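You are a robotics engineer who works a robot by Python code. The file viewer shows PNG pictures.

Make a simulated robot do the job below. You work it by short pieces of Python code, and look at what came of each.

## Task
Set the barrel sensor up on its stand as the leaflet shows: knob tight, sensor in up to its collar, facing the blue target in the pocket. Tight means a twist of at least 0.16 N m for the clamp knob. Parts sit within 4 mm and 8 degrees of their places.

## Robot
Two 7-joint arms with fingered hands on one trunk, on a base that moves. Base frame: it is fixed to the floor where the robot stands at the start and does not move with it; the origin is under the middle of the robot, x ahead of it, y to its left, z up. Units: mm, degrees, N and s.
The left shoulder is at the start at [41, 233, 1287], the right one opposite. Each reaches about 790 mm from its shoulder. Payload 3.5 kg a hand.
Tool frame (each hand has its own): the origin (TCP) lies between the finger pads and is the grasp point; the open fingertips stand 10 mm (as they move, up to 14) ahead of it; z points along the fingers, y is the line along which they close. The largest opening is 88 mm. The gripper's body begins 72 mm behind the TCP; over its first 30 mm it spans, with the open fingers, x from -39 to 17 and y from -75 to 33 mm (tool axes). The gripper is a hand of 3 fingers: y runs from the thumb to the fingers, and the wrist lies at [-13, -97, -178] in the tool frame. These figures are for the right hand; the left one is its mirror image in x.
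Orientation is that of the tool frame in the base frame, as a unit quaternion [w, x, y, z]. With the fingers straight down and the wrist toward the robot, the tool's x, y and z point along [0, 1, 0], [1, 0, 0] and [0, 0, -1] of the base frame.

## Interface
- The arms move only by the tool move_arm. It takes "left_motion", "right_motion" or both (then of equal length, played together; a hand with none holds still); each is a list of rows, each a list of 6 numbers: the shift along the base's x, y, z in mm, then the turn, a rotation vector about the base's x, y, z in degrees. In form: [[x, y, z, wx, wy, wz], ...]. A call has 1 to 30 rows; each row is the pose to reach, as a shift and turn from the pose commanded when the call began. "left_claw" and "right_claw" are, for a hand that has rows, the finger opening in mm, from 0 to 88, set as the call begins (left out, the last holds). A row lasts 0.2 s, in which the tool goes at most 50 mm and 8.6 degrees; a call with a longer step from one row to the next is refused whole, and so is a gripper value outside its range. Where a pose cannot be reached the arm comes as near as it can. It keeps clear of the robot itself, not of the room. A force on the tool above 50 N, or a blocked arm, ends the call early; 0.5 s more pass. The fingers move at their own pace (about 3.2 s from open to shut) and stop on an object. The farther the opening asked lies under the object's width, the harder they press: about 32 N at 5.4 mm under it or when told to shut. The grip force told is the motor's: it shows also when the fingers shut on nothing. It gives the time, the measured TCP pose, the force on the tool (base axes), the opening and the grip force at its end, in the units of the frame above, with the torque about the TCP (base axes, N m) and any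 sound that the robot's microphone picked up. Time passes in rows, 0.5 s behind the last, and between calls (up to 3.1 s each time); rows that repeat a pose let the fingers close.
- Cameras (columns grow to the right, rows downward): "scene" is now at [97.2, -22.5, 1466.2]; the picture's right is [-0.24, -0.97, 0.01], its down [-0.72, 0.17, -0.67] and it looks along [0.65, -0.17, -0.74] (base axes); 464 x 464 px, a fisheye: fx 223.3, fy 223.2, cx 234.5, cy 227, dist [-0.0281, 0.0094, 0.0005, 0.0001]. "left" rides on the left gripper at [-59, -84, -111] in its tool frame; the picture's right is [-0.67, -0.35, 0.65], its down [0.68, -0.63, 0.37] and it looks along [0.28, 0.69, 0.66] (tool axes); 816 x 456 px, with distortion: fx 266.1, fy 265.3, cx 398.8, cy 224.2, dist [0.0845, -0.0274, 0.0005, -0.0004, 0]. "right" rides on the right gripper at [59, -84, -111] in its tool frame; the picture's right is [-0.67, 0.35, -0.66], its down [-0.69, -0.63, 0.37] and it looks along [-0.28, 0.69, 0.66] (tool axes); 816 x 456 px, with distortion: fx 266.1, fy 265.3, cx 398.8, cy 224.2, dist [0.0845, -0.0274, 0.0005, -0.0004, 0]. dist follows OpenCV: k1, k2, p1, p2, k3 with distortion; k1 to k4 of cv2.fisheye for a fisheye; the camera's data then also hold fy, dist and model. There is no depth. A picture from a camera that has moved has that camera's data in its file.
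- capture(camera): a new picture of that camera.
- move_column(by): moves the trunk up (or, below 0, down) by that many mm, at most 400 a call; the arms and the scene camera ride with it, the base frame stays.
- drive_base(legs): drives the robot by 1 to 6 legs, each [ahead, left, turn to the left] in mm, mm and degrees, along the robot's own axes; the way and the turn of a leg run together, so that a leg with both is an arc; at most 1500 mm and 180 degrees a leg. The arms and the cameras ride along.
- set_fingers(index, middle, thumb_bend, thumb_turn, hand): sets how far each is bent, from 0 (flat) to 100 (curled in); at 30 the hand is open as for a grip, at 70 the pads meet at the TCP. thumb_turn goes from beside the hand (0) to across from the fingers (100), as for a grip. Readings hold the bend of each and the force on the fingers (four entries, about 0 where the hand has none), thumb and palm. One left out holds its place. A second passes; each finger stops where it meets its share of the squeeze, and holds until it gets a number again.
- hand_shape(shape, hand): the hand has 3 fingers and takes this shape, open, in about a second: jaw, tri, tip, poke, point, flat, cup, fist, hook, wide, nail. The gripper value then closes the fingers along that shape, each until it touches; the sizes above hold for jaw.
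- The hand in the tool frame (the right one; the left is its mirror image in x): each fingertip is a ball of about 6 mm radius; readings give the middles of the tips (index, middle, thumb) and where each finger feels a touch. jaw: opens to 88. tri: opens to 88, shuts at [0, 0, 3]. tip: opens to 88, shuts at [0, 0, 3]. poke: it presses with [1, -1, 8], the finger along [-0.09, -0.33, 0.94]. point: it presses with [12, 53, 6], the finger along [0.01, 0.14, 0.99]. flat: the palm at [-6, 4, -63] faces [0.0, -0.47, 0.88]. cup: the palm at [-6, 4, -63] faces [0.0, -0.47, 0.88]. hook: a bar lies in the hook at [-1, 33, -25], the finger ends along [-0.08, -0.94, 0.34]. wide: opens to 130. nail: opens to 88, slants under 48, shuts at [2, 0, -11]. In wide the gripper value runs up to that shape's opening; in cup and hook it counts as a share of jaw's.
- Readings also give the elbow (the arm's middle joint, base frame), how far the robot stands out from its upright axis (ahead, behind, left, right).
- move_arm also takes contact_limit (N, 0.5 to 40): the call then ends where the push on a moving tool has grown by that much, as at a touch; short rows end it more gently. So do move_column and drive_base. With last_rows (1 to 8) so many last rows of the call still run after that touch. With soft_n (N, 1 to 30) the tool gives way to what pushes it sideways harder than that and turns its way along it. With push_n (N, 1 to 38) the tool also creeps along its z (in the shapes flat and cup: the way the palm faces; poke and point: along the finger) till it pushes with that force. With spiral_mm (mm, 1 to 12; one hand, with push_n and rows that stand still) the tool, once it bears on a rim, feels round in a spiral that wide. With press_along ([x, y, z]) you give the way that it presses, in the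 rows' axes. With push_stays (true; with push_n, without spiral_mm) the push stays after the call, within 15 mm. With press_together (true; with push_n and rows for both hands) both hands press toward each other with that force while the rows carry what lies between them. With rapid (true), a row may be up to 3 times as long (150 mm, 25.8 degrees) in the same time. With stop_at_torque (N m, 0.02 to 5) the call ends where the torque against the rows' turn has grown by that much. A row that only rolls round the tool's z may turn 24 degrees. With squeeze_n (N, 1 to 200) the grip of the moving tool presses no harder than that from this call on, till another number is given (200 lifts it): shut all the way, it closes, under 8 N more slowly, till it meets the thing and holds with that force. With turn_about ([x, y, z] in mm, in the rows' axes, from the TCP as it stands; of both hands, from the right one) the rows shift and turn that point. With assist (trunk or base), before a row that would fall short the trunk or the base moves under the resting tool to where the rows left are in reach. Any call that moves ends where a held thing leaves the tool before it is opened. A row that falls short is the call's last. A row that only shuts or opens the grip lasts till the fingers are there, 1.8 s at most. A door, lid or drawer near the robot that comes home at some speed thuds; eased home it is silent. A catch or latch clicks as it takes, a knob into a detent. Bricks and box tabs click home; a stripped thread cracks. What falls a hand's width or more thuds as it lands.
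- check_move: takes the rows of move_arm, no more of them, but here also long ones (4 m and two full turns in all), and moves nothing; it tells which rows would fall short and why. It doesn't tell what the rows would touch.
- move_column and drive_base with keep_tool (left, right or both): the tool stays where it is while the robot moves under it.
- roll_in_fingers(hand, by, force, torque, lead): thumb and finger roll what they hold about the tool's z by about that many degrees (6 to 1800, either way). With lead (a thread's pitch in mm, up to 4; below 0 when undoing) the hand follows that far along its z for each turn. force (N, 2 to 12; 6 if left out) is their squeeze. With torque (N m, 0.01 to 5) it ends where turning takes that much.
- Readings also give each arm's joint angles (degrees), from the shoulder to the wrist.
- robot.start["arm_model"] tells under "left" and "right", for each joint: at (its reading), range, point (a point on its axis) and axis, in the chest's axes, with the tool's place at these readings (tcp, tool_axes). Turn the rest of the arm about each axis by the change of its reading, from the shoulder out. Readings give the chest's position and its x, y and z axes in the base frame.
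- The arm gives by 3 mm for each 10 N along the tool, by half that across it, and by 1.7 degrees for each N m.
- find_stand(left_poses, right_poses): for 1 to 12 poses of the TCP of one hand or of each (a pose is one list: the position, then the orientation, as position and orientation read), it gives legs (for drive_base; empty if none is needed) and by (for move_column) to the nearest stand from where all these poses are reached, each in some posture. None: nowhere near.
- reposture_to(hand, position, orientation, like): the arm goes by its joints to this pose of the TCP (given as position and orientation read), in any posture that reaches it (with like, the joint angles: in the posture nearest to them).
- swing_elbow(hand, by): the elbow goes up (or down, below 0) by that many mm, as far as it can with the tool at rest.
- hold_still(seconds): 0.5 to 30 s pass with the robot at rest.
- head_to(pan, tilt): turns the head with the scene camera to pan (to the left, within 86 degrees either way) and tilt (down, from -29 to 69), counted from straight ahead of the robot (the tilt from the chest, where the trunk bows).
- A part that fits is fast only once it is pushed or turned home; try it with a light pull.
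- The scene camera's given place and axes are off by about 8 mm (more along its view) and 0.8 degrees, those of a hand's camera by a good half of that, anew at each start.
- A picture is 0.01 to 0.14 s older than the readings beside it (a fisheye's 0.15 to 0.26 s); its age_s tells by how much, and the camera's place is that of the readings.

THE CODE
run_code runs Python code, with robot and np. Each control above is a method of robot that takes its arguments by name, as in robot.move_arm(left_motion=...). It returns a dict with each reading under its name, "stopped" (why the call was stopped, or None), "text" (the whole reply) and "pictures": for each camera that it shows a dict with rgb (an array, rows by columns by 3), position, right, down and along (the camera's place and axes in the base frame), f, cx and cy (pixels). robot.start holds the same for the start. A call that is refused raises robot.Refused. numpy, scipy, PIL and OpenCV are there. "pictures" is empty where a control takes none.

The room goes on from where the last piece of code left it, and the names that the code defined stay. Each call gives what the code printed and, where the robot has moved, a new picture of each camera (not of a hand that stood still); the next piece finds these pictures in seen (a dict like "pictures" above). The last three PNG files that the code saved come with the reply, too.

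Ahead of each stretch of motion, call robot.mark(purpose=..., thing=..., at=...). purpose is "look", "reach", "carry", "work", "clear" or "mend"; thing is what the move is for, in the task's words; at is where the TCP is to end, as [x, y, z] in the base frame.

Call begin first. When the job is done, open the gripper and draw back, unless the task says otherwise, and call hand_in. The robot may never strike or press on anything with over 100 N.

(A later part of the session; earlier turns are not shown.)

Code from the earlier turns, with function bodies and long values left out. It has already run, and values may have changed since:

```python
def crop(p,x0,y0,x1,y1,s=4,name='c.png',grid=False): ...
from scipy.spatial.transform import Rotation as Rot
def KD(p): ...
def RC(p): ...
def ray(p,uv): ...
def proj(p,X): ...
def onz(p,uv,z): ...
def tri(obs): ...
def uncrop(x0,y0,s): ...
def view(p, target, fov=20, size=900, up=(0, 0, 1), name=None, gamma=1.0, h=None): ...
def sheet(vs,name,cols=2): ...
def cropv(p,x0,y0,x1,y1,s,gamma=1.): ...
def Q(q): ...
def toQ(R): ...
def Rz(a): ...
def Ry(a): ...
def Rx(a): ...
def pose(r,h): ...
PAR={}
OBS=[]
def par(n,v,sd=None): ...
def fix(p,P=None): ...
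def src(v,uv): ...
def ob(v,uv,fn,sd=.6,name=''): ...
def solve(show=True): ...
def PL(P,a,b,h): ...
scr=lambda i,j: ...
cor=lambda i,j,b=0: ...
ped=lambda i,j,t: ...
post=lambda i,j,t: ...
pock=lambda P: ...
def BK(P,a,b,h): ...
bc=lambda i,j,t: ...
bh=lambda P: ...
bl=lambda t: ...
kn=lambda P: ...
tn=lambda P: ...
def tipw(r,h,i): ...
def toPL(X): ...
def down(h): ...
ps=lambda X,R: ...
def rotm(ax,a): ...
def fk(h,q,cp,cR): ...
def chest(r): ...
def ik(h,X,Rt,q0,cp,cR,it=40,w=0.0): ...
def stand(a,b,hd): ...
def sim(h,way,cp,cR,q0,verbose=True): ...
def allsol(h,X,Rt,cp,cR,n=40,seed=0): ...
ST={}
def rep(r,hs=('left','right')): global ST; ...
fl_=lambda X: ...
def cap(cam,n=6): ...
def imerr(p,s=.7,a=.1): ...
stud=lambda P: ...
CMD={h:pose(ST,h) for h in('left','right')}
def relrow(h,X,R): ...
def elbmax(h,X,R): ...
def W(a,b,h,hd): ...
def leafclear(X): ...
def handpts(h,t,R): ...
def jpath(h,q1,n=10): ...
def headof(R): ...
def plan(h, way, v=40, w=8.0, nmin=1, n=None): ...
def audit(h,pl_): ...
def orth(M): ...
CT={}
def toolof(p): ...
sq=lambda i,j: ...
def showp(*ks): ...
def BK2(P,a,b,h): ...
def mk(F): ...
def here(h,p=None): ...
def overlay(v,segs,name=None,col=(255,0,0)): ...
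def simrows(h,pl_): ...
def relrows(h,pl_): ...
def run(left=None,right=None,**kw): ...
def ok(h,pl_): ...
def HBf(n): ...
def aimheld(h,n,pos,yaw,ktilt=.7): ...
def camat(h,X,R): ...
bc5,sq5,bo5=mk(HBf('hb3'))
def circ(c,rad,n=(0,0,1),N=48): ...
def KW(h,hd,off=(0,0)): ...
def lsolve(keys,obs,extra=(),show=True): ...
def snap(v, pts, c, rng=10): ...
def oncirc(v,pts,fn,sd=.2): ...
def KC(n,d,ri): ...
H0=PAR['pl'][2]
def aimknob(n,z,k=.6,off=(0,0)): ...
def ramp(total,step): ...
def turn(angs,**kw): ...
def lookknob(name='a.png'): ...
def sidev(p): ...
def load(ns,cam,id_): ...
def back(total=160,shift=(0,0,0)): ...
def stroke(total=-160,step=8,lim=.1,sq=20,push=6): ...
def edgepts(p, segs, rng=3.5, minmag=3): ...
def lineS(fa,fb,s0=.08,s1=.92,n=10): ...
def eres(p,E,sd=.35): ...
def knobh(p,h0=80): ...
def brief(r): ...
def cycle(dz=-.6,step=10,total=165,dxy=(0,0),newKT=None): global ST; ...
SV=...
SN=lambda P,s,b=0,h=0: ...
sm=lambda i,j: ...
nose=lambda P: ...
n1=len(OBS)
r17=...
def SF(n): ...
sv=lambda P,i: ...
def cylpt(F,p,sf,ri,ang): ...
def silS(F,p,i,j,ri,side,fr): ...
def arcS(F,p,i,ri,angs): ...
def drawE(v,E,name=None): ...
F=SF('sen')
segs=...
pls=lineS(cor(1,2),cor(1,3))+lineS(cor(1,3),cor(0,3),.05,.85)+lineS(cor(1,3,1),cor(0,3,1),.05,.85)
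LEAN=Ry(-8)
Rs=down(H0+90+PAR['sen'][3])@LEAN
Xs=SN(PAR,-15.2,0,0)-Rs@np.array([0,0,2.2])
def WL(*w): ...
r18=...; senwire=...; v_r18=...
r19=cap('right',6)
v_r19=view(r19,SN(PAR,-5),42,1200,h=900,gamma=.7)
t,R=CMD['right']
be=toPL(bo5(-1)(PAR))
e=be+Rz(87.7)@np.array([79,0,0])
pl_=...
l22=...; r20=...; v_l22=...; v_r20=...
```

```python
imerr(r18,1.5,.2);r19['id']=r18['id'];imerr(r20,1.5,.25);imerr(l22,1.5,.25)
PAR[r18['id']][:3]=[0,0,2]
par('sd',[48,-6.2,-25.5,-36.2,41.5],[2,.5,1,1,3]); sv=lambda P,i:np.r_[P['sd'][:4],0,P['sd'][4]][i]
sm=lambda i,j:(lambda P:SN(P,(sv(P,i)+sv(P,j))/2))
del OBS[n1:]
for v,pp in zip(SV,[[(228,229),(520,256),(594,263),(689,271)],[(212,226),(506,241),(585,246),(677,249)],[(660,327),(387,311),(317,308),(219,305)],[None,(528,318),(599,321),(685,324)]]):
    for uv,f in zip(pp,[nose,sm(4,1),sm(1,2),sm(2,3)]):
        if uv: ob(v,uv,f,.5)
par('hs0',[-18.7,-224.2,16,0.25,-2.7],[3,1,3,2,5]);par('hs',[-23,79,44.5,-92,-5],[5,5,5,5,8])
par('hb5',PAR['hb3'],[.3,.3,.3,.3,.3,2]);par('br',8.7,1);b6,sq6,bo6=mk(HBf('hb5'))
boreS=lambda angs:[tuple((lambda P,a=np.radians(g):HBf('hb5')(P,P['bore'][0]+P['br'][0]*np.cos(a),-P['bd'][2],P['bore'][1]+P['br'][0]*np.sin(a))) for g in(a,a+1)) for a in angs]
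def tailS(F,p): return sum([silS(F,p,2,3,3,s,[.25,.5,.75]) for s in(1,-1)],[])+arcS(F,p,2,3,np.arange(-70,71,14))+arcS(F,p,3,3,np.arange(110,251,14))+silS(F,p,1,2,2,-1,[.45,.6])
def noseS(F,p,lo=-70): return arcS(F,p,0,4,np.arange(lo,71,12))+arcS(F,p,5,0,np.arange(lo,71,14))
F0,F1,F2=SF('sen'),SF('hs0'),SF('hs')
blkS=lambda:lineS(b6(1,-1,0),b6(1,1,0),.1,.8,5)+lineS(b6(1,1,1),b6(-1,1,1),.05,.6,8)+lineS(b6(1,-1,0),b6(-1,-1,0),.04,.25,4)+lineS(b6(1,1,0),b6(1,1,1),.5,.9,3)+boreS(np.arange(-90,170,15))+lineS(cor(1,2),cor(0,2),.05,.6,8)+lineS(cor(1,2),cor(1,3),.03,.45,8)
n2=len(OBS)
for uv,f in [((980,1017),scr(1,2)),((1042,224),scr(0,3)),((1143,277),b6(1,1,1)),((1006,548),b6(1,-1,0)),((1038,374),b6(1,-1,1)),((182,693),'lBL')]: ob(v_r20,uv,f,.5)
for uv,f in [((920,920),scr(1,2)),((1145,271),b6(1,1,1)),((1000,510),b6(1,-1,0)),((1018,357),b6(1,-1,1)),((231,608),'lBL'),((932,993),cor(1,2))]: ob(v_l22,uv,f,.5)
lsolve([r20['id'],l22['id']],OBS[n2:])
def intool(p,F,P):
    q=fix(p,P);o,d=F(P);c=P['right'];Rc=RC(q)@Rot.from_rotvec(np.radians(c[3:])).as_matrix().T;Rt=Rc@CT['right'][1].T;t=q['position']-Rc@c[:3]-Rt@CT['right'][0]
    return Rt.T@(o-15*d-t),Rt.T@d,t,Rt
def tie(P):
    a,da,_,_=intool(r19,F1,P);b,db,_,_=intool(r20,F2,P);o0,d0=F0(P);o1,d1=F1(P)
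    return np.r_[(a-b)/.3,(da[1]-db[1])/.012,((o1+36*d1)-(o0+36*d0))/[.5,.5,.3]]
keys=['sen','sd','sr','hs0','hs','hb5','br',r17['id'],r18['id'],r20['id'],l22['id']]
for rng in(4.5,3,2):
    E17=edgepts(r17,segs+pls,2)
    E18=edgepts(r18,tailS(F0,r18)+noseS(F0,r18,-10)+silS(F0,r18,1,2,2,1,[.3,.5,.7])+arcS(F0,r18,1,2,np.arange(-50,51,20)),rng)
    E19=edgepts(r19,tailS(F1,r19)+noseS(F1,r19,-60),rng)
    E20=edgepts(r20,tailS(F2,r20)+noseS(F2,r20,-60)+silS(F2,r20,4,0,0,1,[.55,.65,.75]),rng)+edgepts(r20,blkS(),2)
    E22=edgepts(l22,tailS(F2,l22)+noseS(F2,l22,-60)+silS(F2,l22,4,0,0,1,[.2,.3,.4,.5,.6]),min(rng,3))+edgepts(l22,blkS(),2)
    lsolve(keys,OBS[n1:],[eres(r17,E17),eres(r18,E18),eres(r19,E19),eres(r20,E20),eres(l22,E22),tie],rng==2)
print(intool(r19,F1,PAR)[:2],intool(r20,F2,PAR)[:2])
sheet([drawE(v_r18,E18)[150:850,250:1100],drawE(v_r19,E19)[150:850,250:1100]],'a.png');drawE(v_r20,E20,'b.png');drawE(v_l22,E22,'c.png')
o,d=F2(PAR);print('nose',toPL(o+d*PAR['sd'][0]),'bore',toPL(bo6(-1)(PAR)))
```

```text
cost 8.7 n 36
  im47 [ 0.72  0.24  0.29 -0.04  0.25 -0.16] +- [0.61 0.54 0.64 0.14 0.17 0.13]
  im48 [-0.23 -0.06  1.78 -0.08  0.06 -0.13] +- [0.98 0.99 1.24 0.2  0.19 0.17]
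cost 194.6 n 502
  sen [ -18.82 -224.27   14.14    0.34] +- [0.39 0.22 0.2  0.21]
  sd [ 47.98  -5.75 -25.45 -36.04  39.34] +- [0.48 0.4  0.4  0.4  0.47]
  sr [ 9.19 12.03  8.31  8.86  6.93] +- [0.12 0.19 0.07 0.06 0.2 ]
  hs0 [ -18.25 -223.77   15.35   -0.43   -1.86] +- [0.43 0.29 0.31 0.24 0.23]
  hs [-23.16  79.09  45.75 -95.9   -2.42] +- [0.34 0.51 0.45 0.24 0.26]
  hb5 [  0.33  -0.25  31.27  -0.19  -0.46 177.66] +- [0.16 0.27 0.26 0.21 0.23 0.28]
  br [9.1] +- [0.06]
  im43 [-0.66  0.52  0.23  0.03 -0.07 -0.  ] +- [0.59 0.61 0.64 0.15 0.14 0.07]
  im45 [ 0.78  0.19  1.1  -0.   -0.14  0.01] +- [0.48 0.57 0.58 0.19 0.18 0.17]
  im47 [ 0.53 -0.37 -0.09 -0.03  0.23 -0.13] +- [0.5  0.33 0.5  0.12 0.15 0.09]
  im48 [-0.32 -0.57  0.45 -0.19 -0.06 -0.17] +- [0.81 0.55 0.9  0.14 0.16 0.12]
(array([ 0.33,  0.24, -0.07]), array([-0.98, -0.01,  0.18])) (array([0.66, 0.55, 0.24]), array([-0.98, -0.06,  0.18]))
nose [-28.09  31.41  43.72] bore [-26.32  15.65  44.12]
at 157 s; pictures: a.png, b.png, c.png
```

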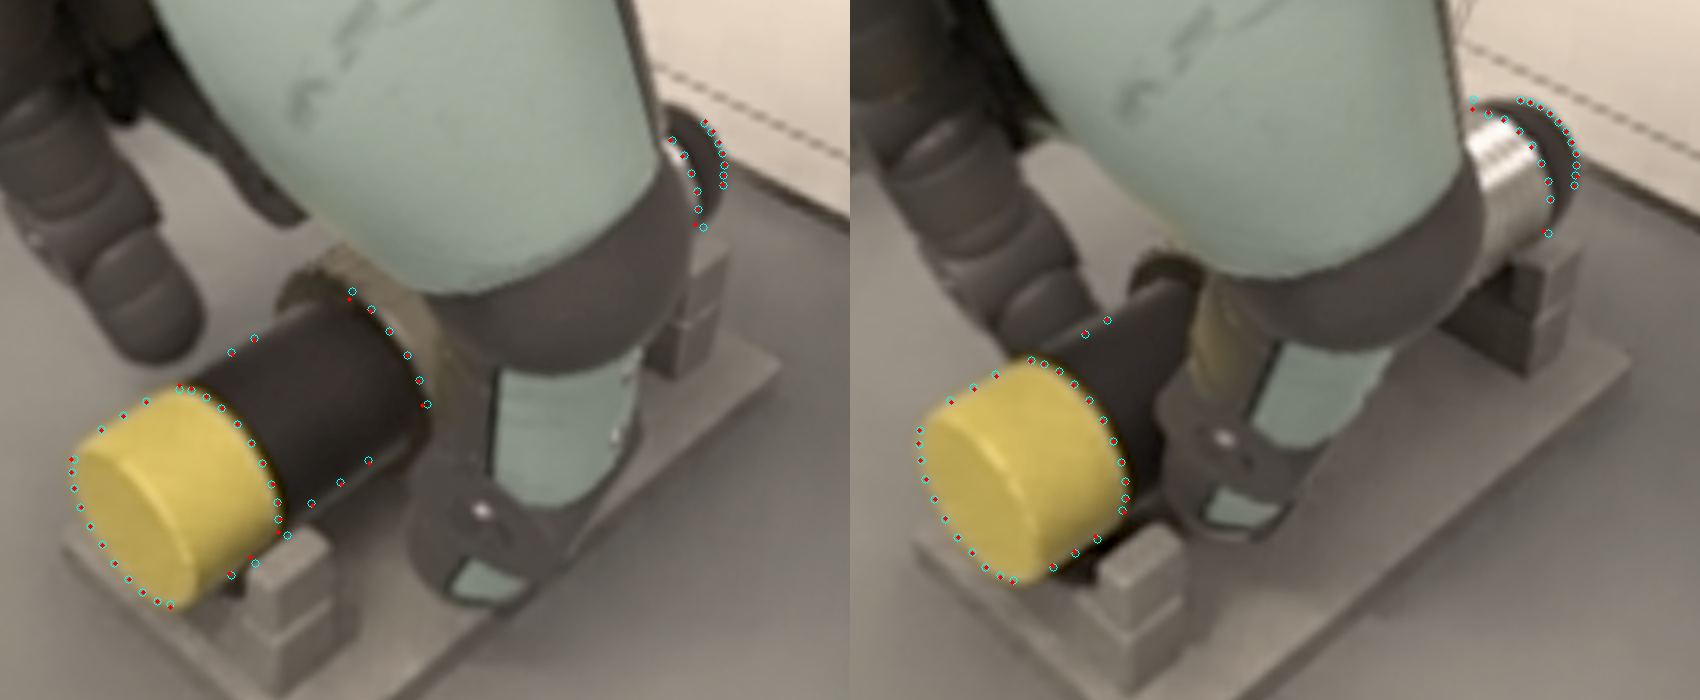

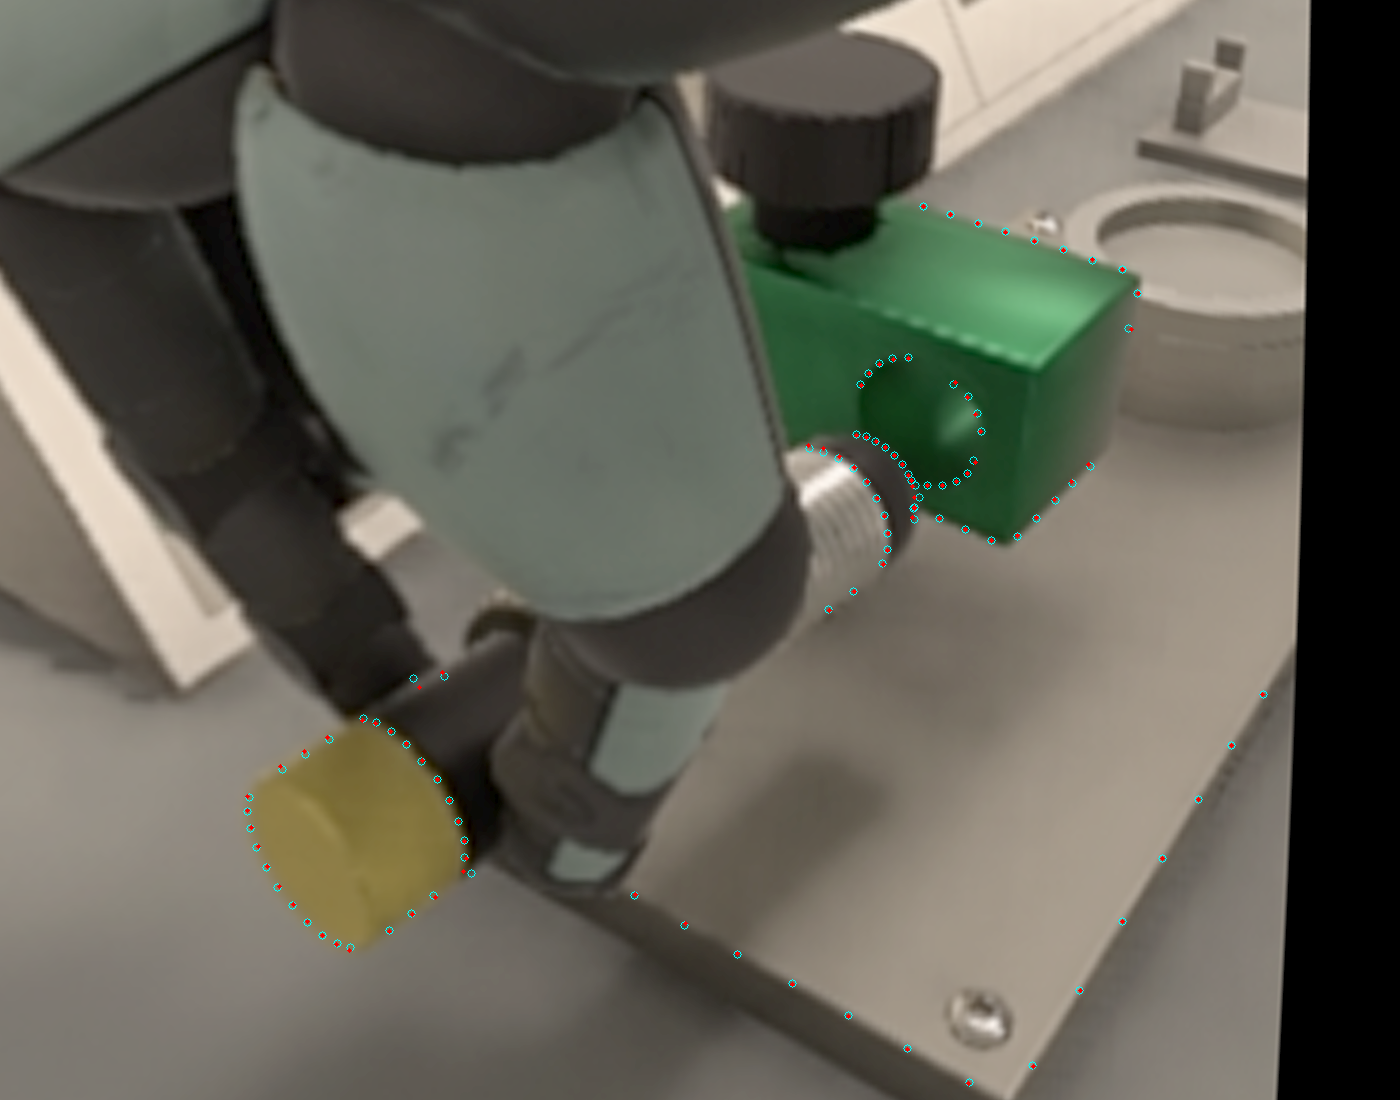

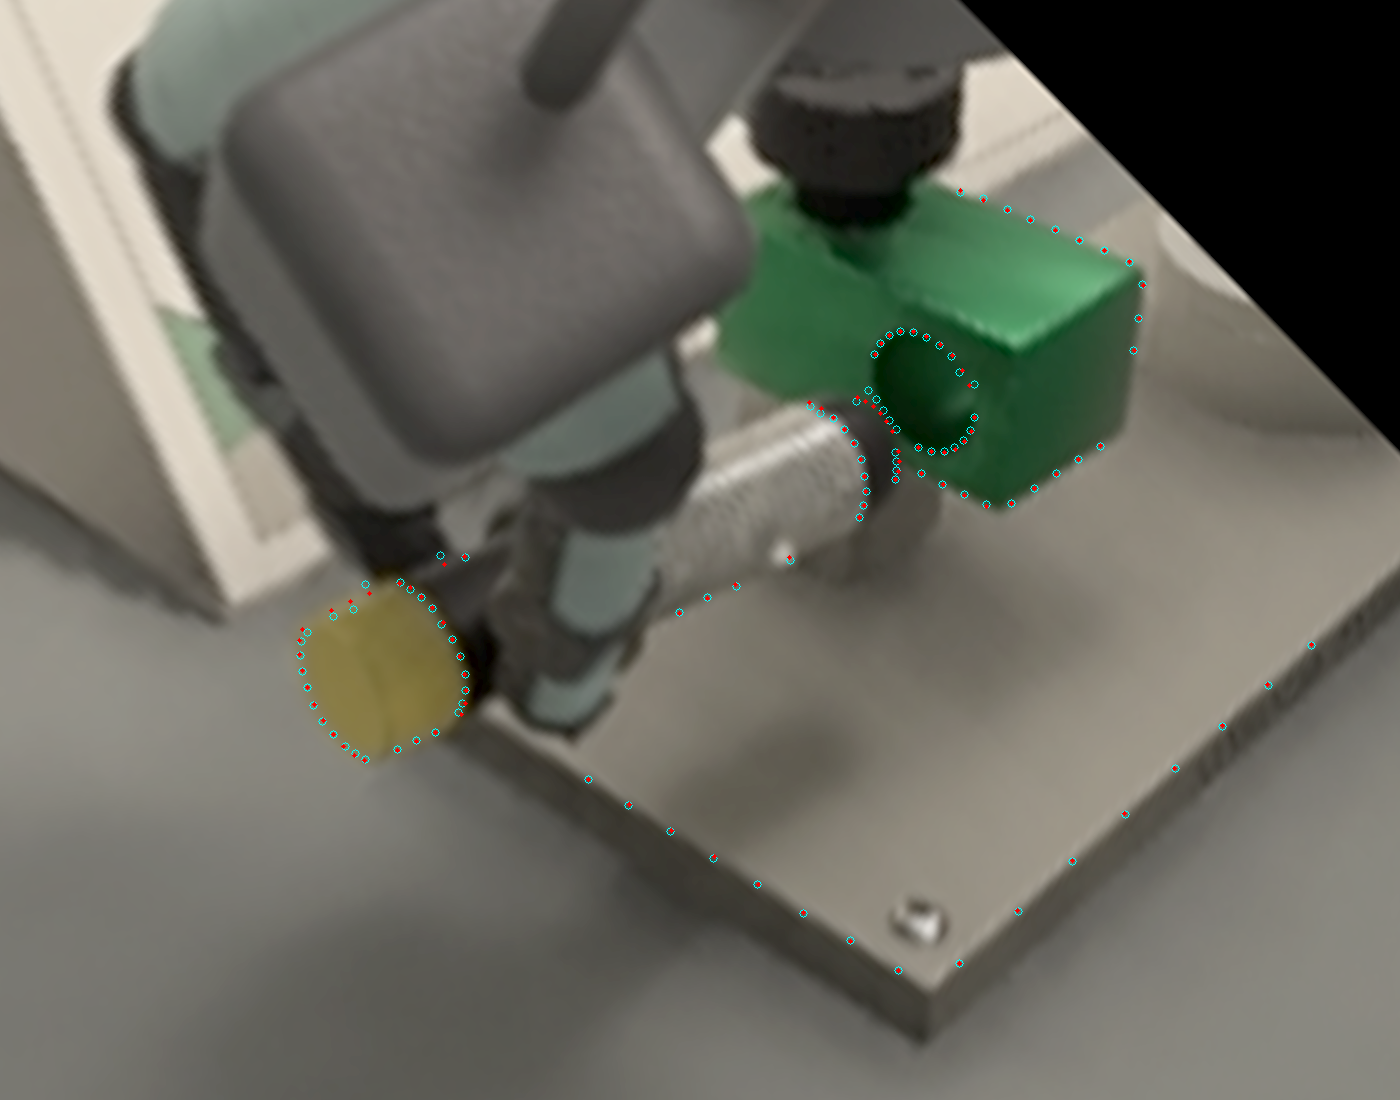

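```python
def boreax():
    a,b=bo6(-1)(PAR),bo6(1)(PAR);d=b-a;d[2]=0;return a,d/np.linalg.norm(d)
def aimsen(n,depth,k=1.):
    o,d=SF(n)(PAR);X=o+d*PAR['sd'][0];a,u=boreax();M=Rot.from_rotvec(np.cross(d,u)*k).as_matrix();t,R=CMD['right'];return a+u*depth+M@(t-X),M@R
pl_=[aimsen('hs',-12,.5),aimsen('hs',-7),aimsen('hs',-4),aimsen('hs',-2.5)]
r=run(right=pl_,contact_limit=4)
r21=cap('right',8);l23=cap('left',8)
def fitsen(n,p,pl,guess,prev,nosevis=True):
    imerr(p,1.5,.25);imerr(pl,1.5,.25);par(n,guess,[4,4,4,4,4]);Fn=SF(n)
    PAR[pl['id']]=PAR[l22['id']].copy()
    bs=lineS(b6(1,-1,0),b6(1,1,0),.1,.8,5)+lineS(b6(1,1,1),b6(-1,1,1),.05,.6,8)+lineS(b6(1,-1,0),b6(-1,-1,0),.04,.2,4)+lineS(b6(1,1,0),b6(1,1,1),.5,.9,3)+lineS(cor(1,2),cor(0,2),.05,.6,8)+lineS(cor(1,2),cor(1,3),.03,.45,8)
    for q in(p,pl):
        for rng in(5,3): lsolve([q['id']],[],[eres(q,edgepts(q,bs,rng))],False)
    def tie2(P):
        a,da,_,_=intool(prev[0],SF(prev[1]),P);b,db,_,_=intool(p,Fn,P);return np.r_[(a-b)/.25,(da-db)[1:]/.012]
    lsolve([n],[],[tie2],False)
    for rng in(3.5,2.5,2):
        Ea=edgepts(p,tailS(Fn,p)+(noseS(Fn,p,-60) if nosevis else [])+silS(Fn,p,4,0,0,1,[.55,.65,.75] if nosevis else []),rng)+edgepts(p,bs,2)
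        Eb=edgepts(pl,tailS(Fn,pl)+(arcS(Fn,pl,5,0,np.arange(-40,71,14))+silS(Fn,pl,4,0,0,1,[.2,.3,.4,.5,.6]) if nosevis else []),min(rng,2.5))+edgepts(pl,bs,2)
        lsolve([n,p['id'],pl['id']],[],[eres(p,Ea),eres(pl,Eb),tie2],rng==2)
    o,d=Fn(PAR);print('nose',toPL(o+d*PAR['sd'][0]),'collar',toPL(o),'bore',toPL(bo6(-1)(PAR)),intool(p,Fn,PAR)[:2])
    c=(o+bo6(-1)(PAR))/2
    drawE(view(p,c,46,1300,h=1000,gamma=.65),Ea,'a.png');drawE(view(pl,c,30,1300,h=1000,gamma=.65),Eb,'b.png')
fitsen('hs2',r21,l23,[-24.3,66,44.1,-92.3,0],(r20,'hs'))
```

```text
miss right [ 0.14  1.03 -1.26] [ 0.28  0.43 -0.08]
t 157.8 stopped None
  * right_touch [[-0.1, 8.9, 2.7], None, [0.6, -7.7, 0.6]]
  * right joints allow a turn about the tool's z of [0.0, -100.0]
right [677.5 -69.1 914.8] PL [-25.45  82.39  43.25] hd 1.17 z [-3.88 -9.5 ] F [0.0, -0.2, 0.5] T [0.04, -0.01, -0.02] open 10.7 30.0
   q [80.5, -10.6, -86.6, 49.4, 71.7, -96.9, 118.1] elb [-178. -171.  312.] tips [[-0.2, 10.8, 3.1], [-7.3, -1.7, -49.9], [2.5, -11.0, 1.7]] ff [28.3, 0.0, 0.0, 0.1, 28.0, 0.1]
im49 right [ 623.8   31.9 1014.1] [0. 0. 0.]
im50 left [ 577.5  136.6 1091.3] [0. 0. 0.]
cost 82.7 n 183
  hs2 [-25.73  66.53  43.51 -92.65  -0.31] +- [0.18 0.19 0.26 0.15 0.18]
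  im49 [ 0.46 -1.41  0.87 -0.13  0.1   0.02] +- [0.49 0.31 0.49 0.15 0.14 0.1 ]
  im50 [-0.6  -1.25  0.24 -0.16 -0.13 -0.11] +- [0.91 0.54 0.86 0.16 0.19 0.13]
nose [-27.95  18.6   43.25] collar [-25.73  66.53  43.51] bore [-26.32  15.65  44.12] (array([0.68, 0.4 , 0.39]), array([-0.98, -0.06,  0.19]))
at 158 s; pictures: scene, right, a.png, b.png
```

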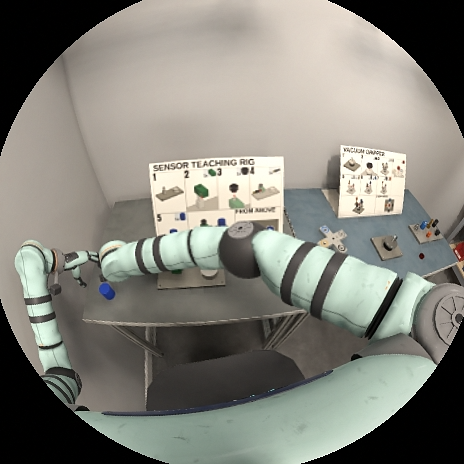

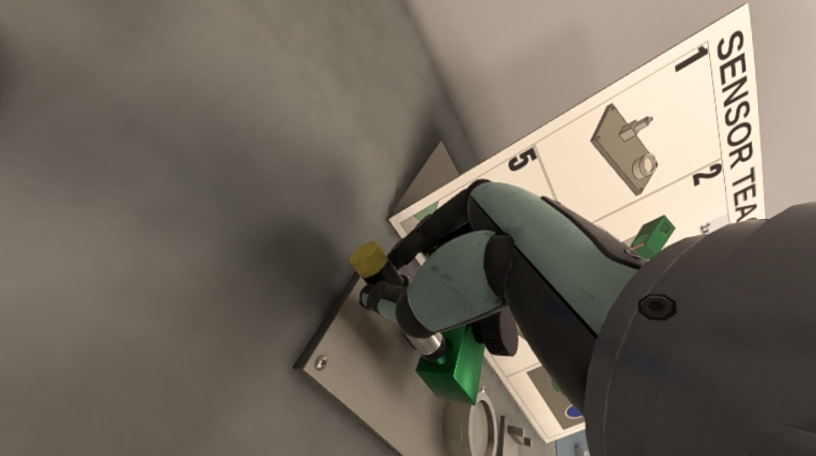

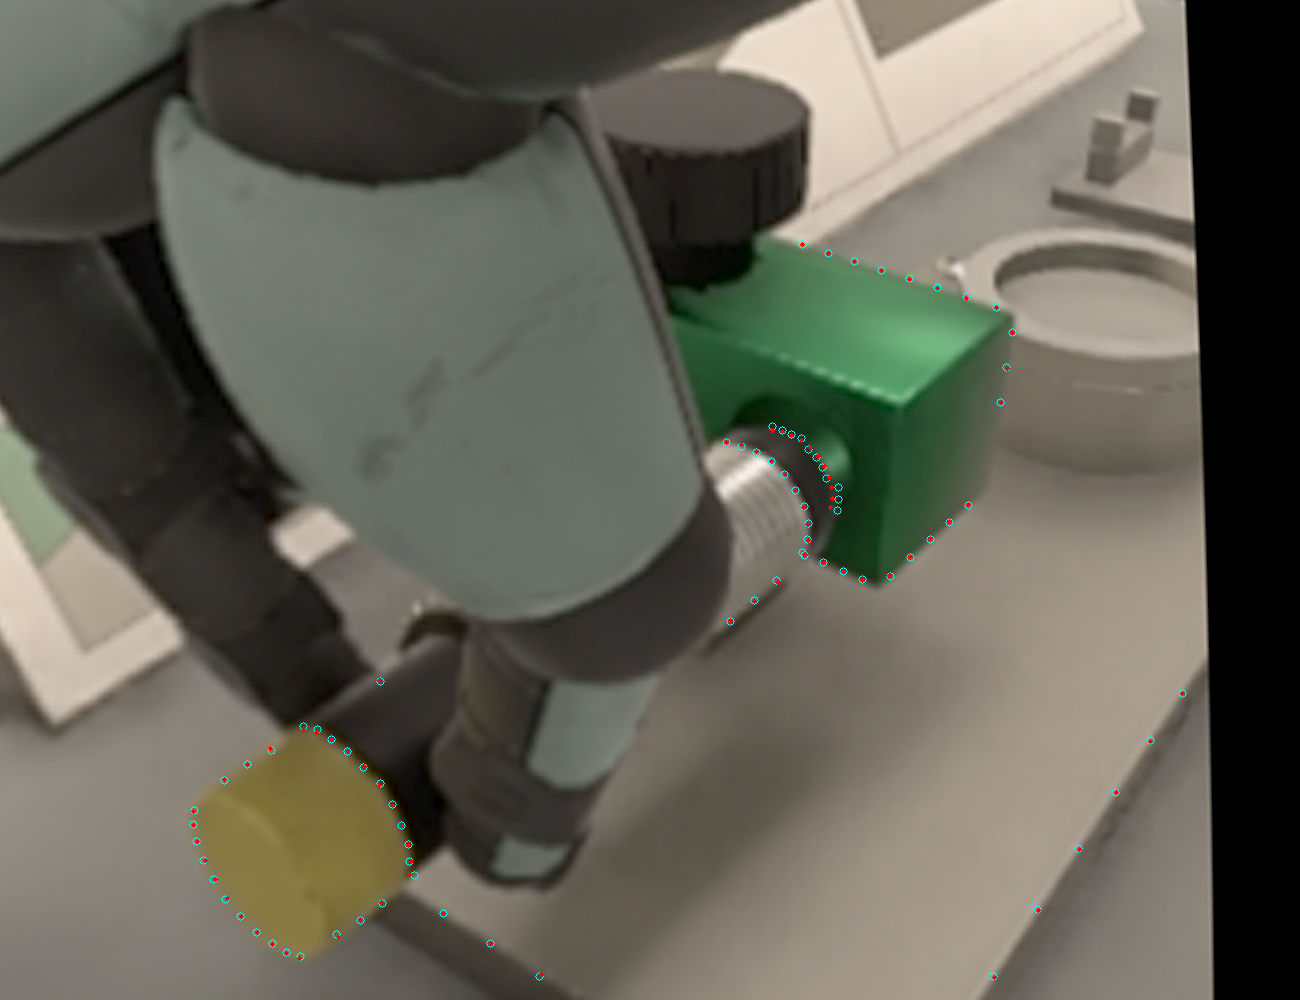

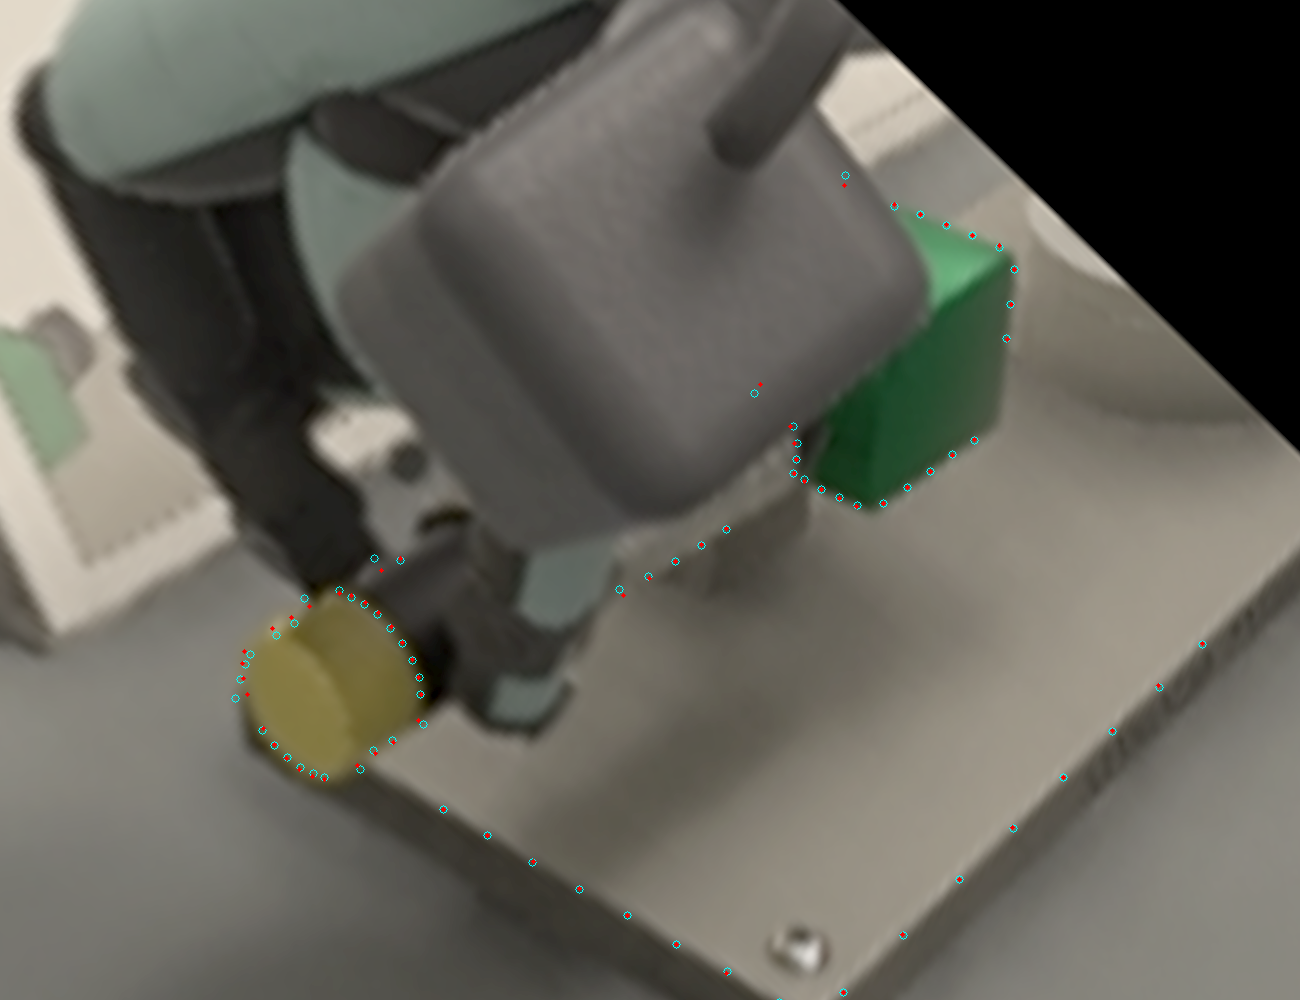

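```python
off=Rz(H0)@np.array([-.25,0,-.1])
pl_=[(lambda x:(x[0]+off,x[1]))(aimsen('hs2',d)) for d in(-2.6,-2,-1,0,1,2,3,4.5,6,7.5,9,11,13,16)]
r=run(right=pl_,contact_limit=3)
r22=cap('right',6);print(toPL(toolof(r22)[0]),toPL(pl_[-1][0]))
v=view(r22,PL(PAR,-25,30,44),50,1300,h=1000,gamma=.65,name='a.png')
```

```text
aim right [-24.83  62.45  44.94]
t 159.8 stopped stopped in row 7 (right hand): the force on the tool changed by as much as was asked; the commanded pose now lies on the row's line, as far along as the tool got
  * right_touch [[0.3, 9.4, 2.1], None, [0.8, -8.5, 1.5]]
  * right joints allow a turn about the tool's z of [10.0, -100.0]
  * stopped in row 7 (right hand) the force on the tool changed by as much as was asked; the commanded pose now lies on the row's line, as far along as the tool got
right [677.2 -74.9 917.3] PL [-23.72  76.84  45.75] hd 1.66 z [ -3.95 -10.15] F [0.5, 3.9, -1.1] T [0.02, 0.01, -0.02] open 10.8 29.7
   q [80.4, -9.4, -86.5, 51.0, 71.9, -97.5, 117.8] elb [-173. -176.  312.] tips [[-0.2, 10.8, 3.1], [-7.3, -1.7, -49.9], [1.3, -10.7, 2.2]] ff [28.8, 0.0, 0.1, 0.1, 29.4, 0.0]
im51 right [ 624.7   25.6 1015.1] [0. 0. 0.]
[-22.82  76.2   44.86] [-24.83  62.45  44.94]
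at 160 s; pictures: scene, right, a.png
```

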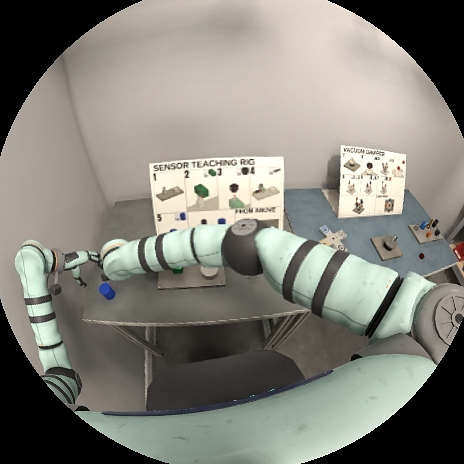

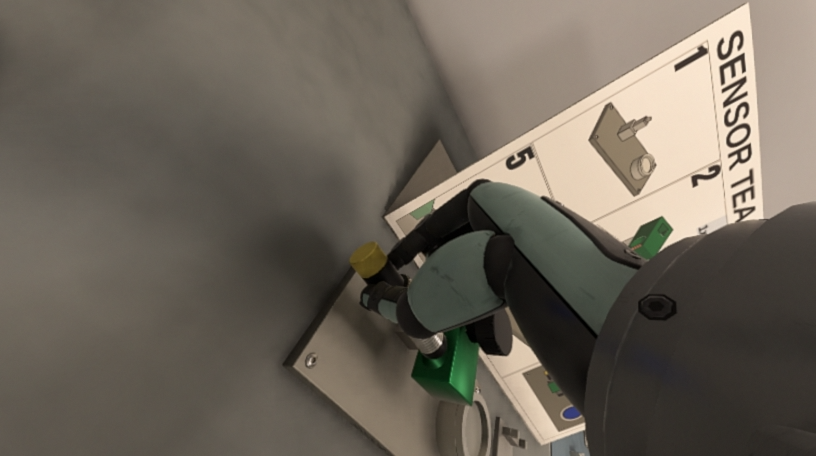

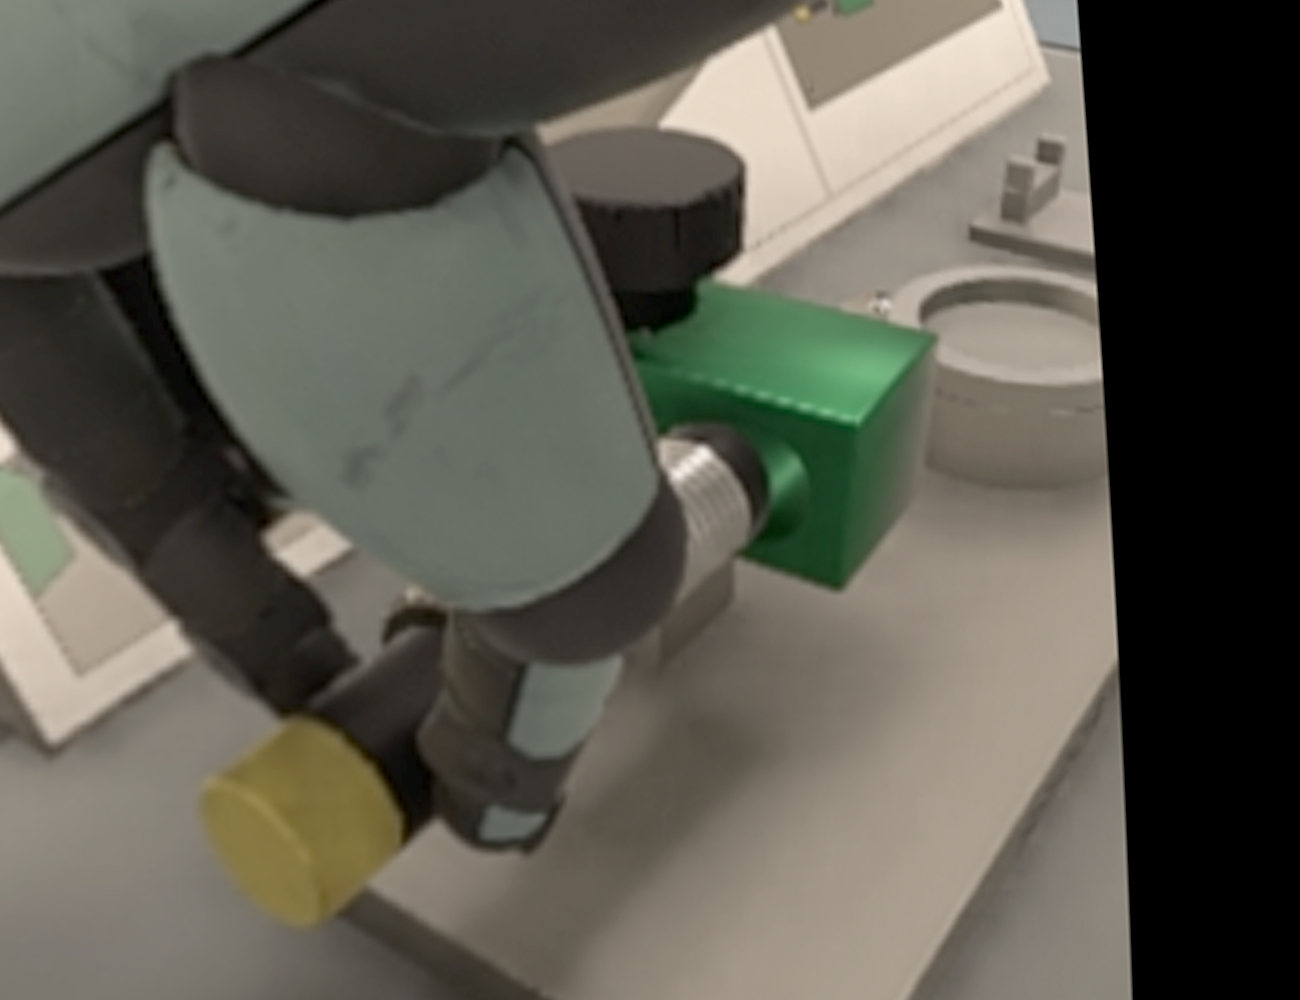

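```python
r22=cap('right',12);l24=cap('left',8)
fitsen('hs3',r22,l24,[-24.3,62,44.1,-92.3,0],(r21,'hs2'))
def borewire(): a,u=boreax(); return circ(a,PAR['br'][0],u)
def zoomnose(p,n):
    v=view(p,bo6(-1)(PAR)+Rz(H0)@[0,5,0],13,700,gamma=.55);o,d=SF(n)(PAR)
    return [v['rgb'],overlay(v,[borewire(),circ(o+d*PAR['sd'][0],PAR['sr'][4],d),circ(o+d*PAR['sd'][4],PAR['sr'][0],d)])]
sheet(zoomnose(r22,'hs3')+zoomnose(r20,'hs'),'c.png')
```

```text
im52 right [ 624.7   25.6 1015.1] [0. 0. 0.]
im53 left [ 577.6  136.8 1091.3] [0. 0. 0.]
cost 119.5 n 171
  hs3 [-23.19  60.5   42.91 -91.05   0.87] +- [0.18 0.2  0.28 0.14 0.19]
  im52 [-1.21 -1.06 -1.96 -0.03 -0.15  0.04] +- [0.51 0.35 0.52 0.16 0.16 0.1 ]
  im53 [ 0.29 -5.13 -3.2  -0.06 -0.07 -0.06] +- [0.88 0.62 0.99 0.18 0.18 0.13]
nose [-24.07  12.53  43.64] collar [-23.19  60.5   42.91] bore [-26.32  15.65  44.12] (array([0.66, 0.35, 0.29]), array([-0.98, -0.04,  0.17]))
at 160 s; pictures: a.png, b.png, c.png
```

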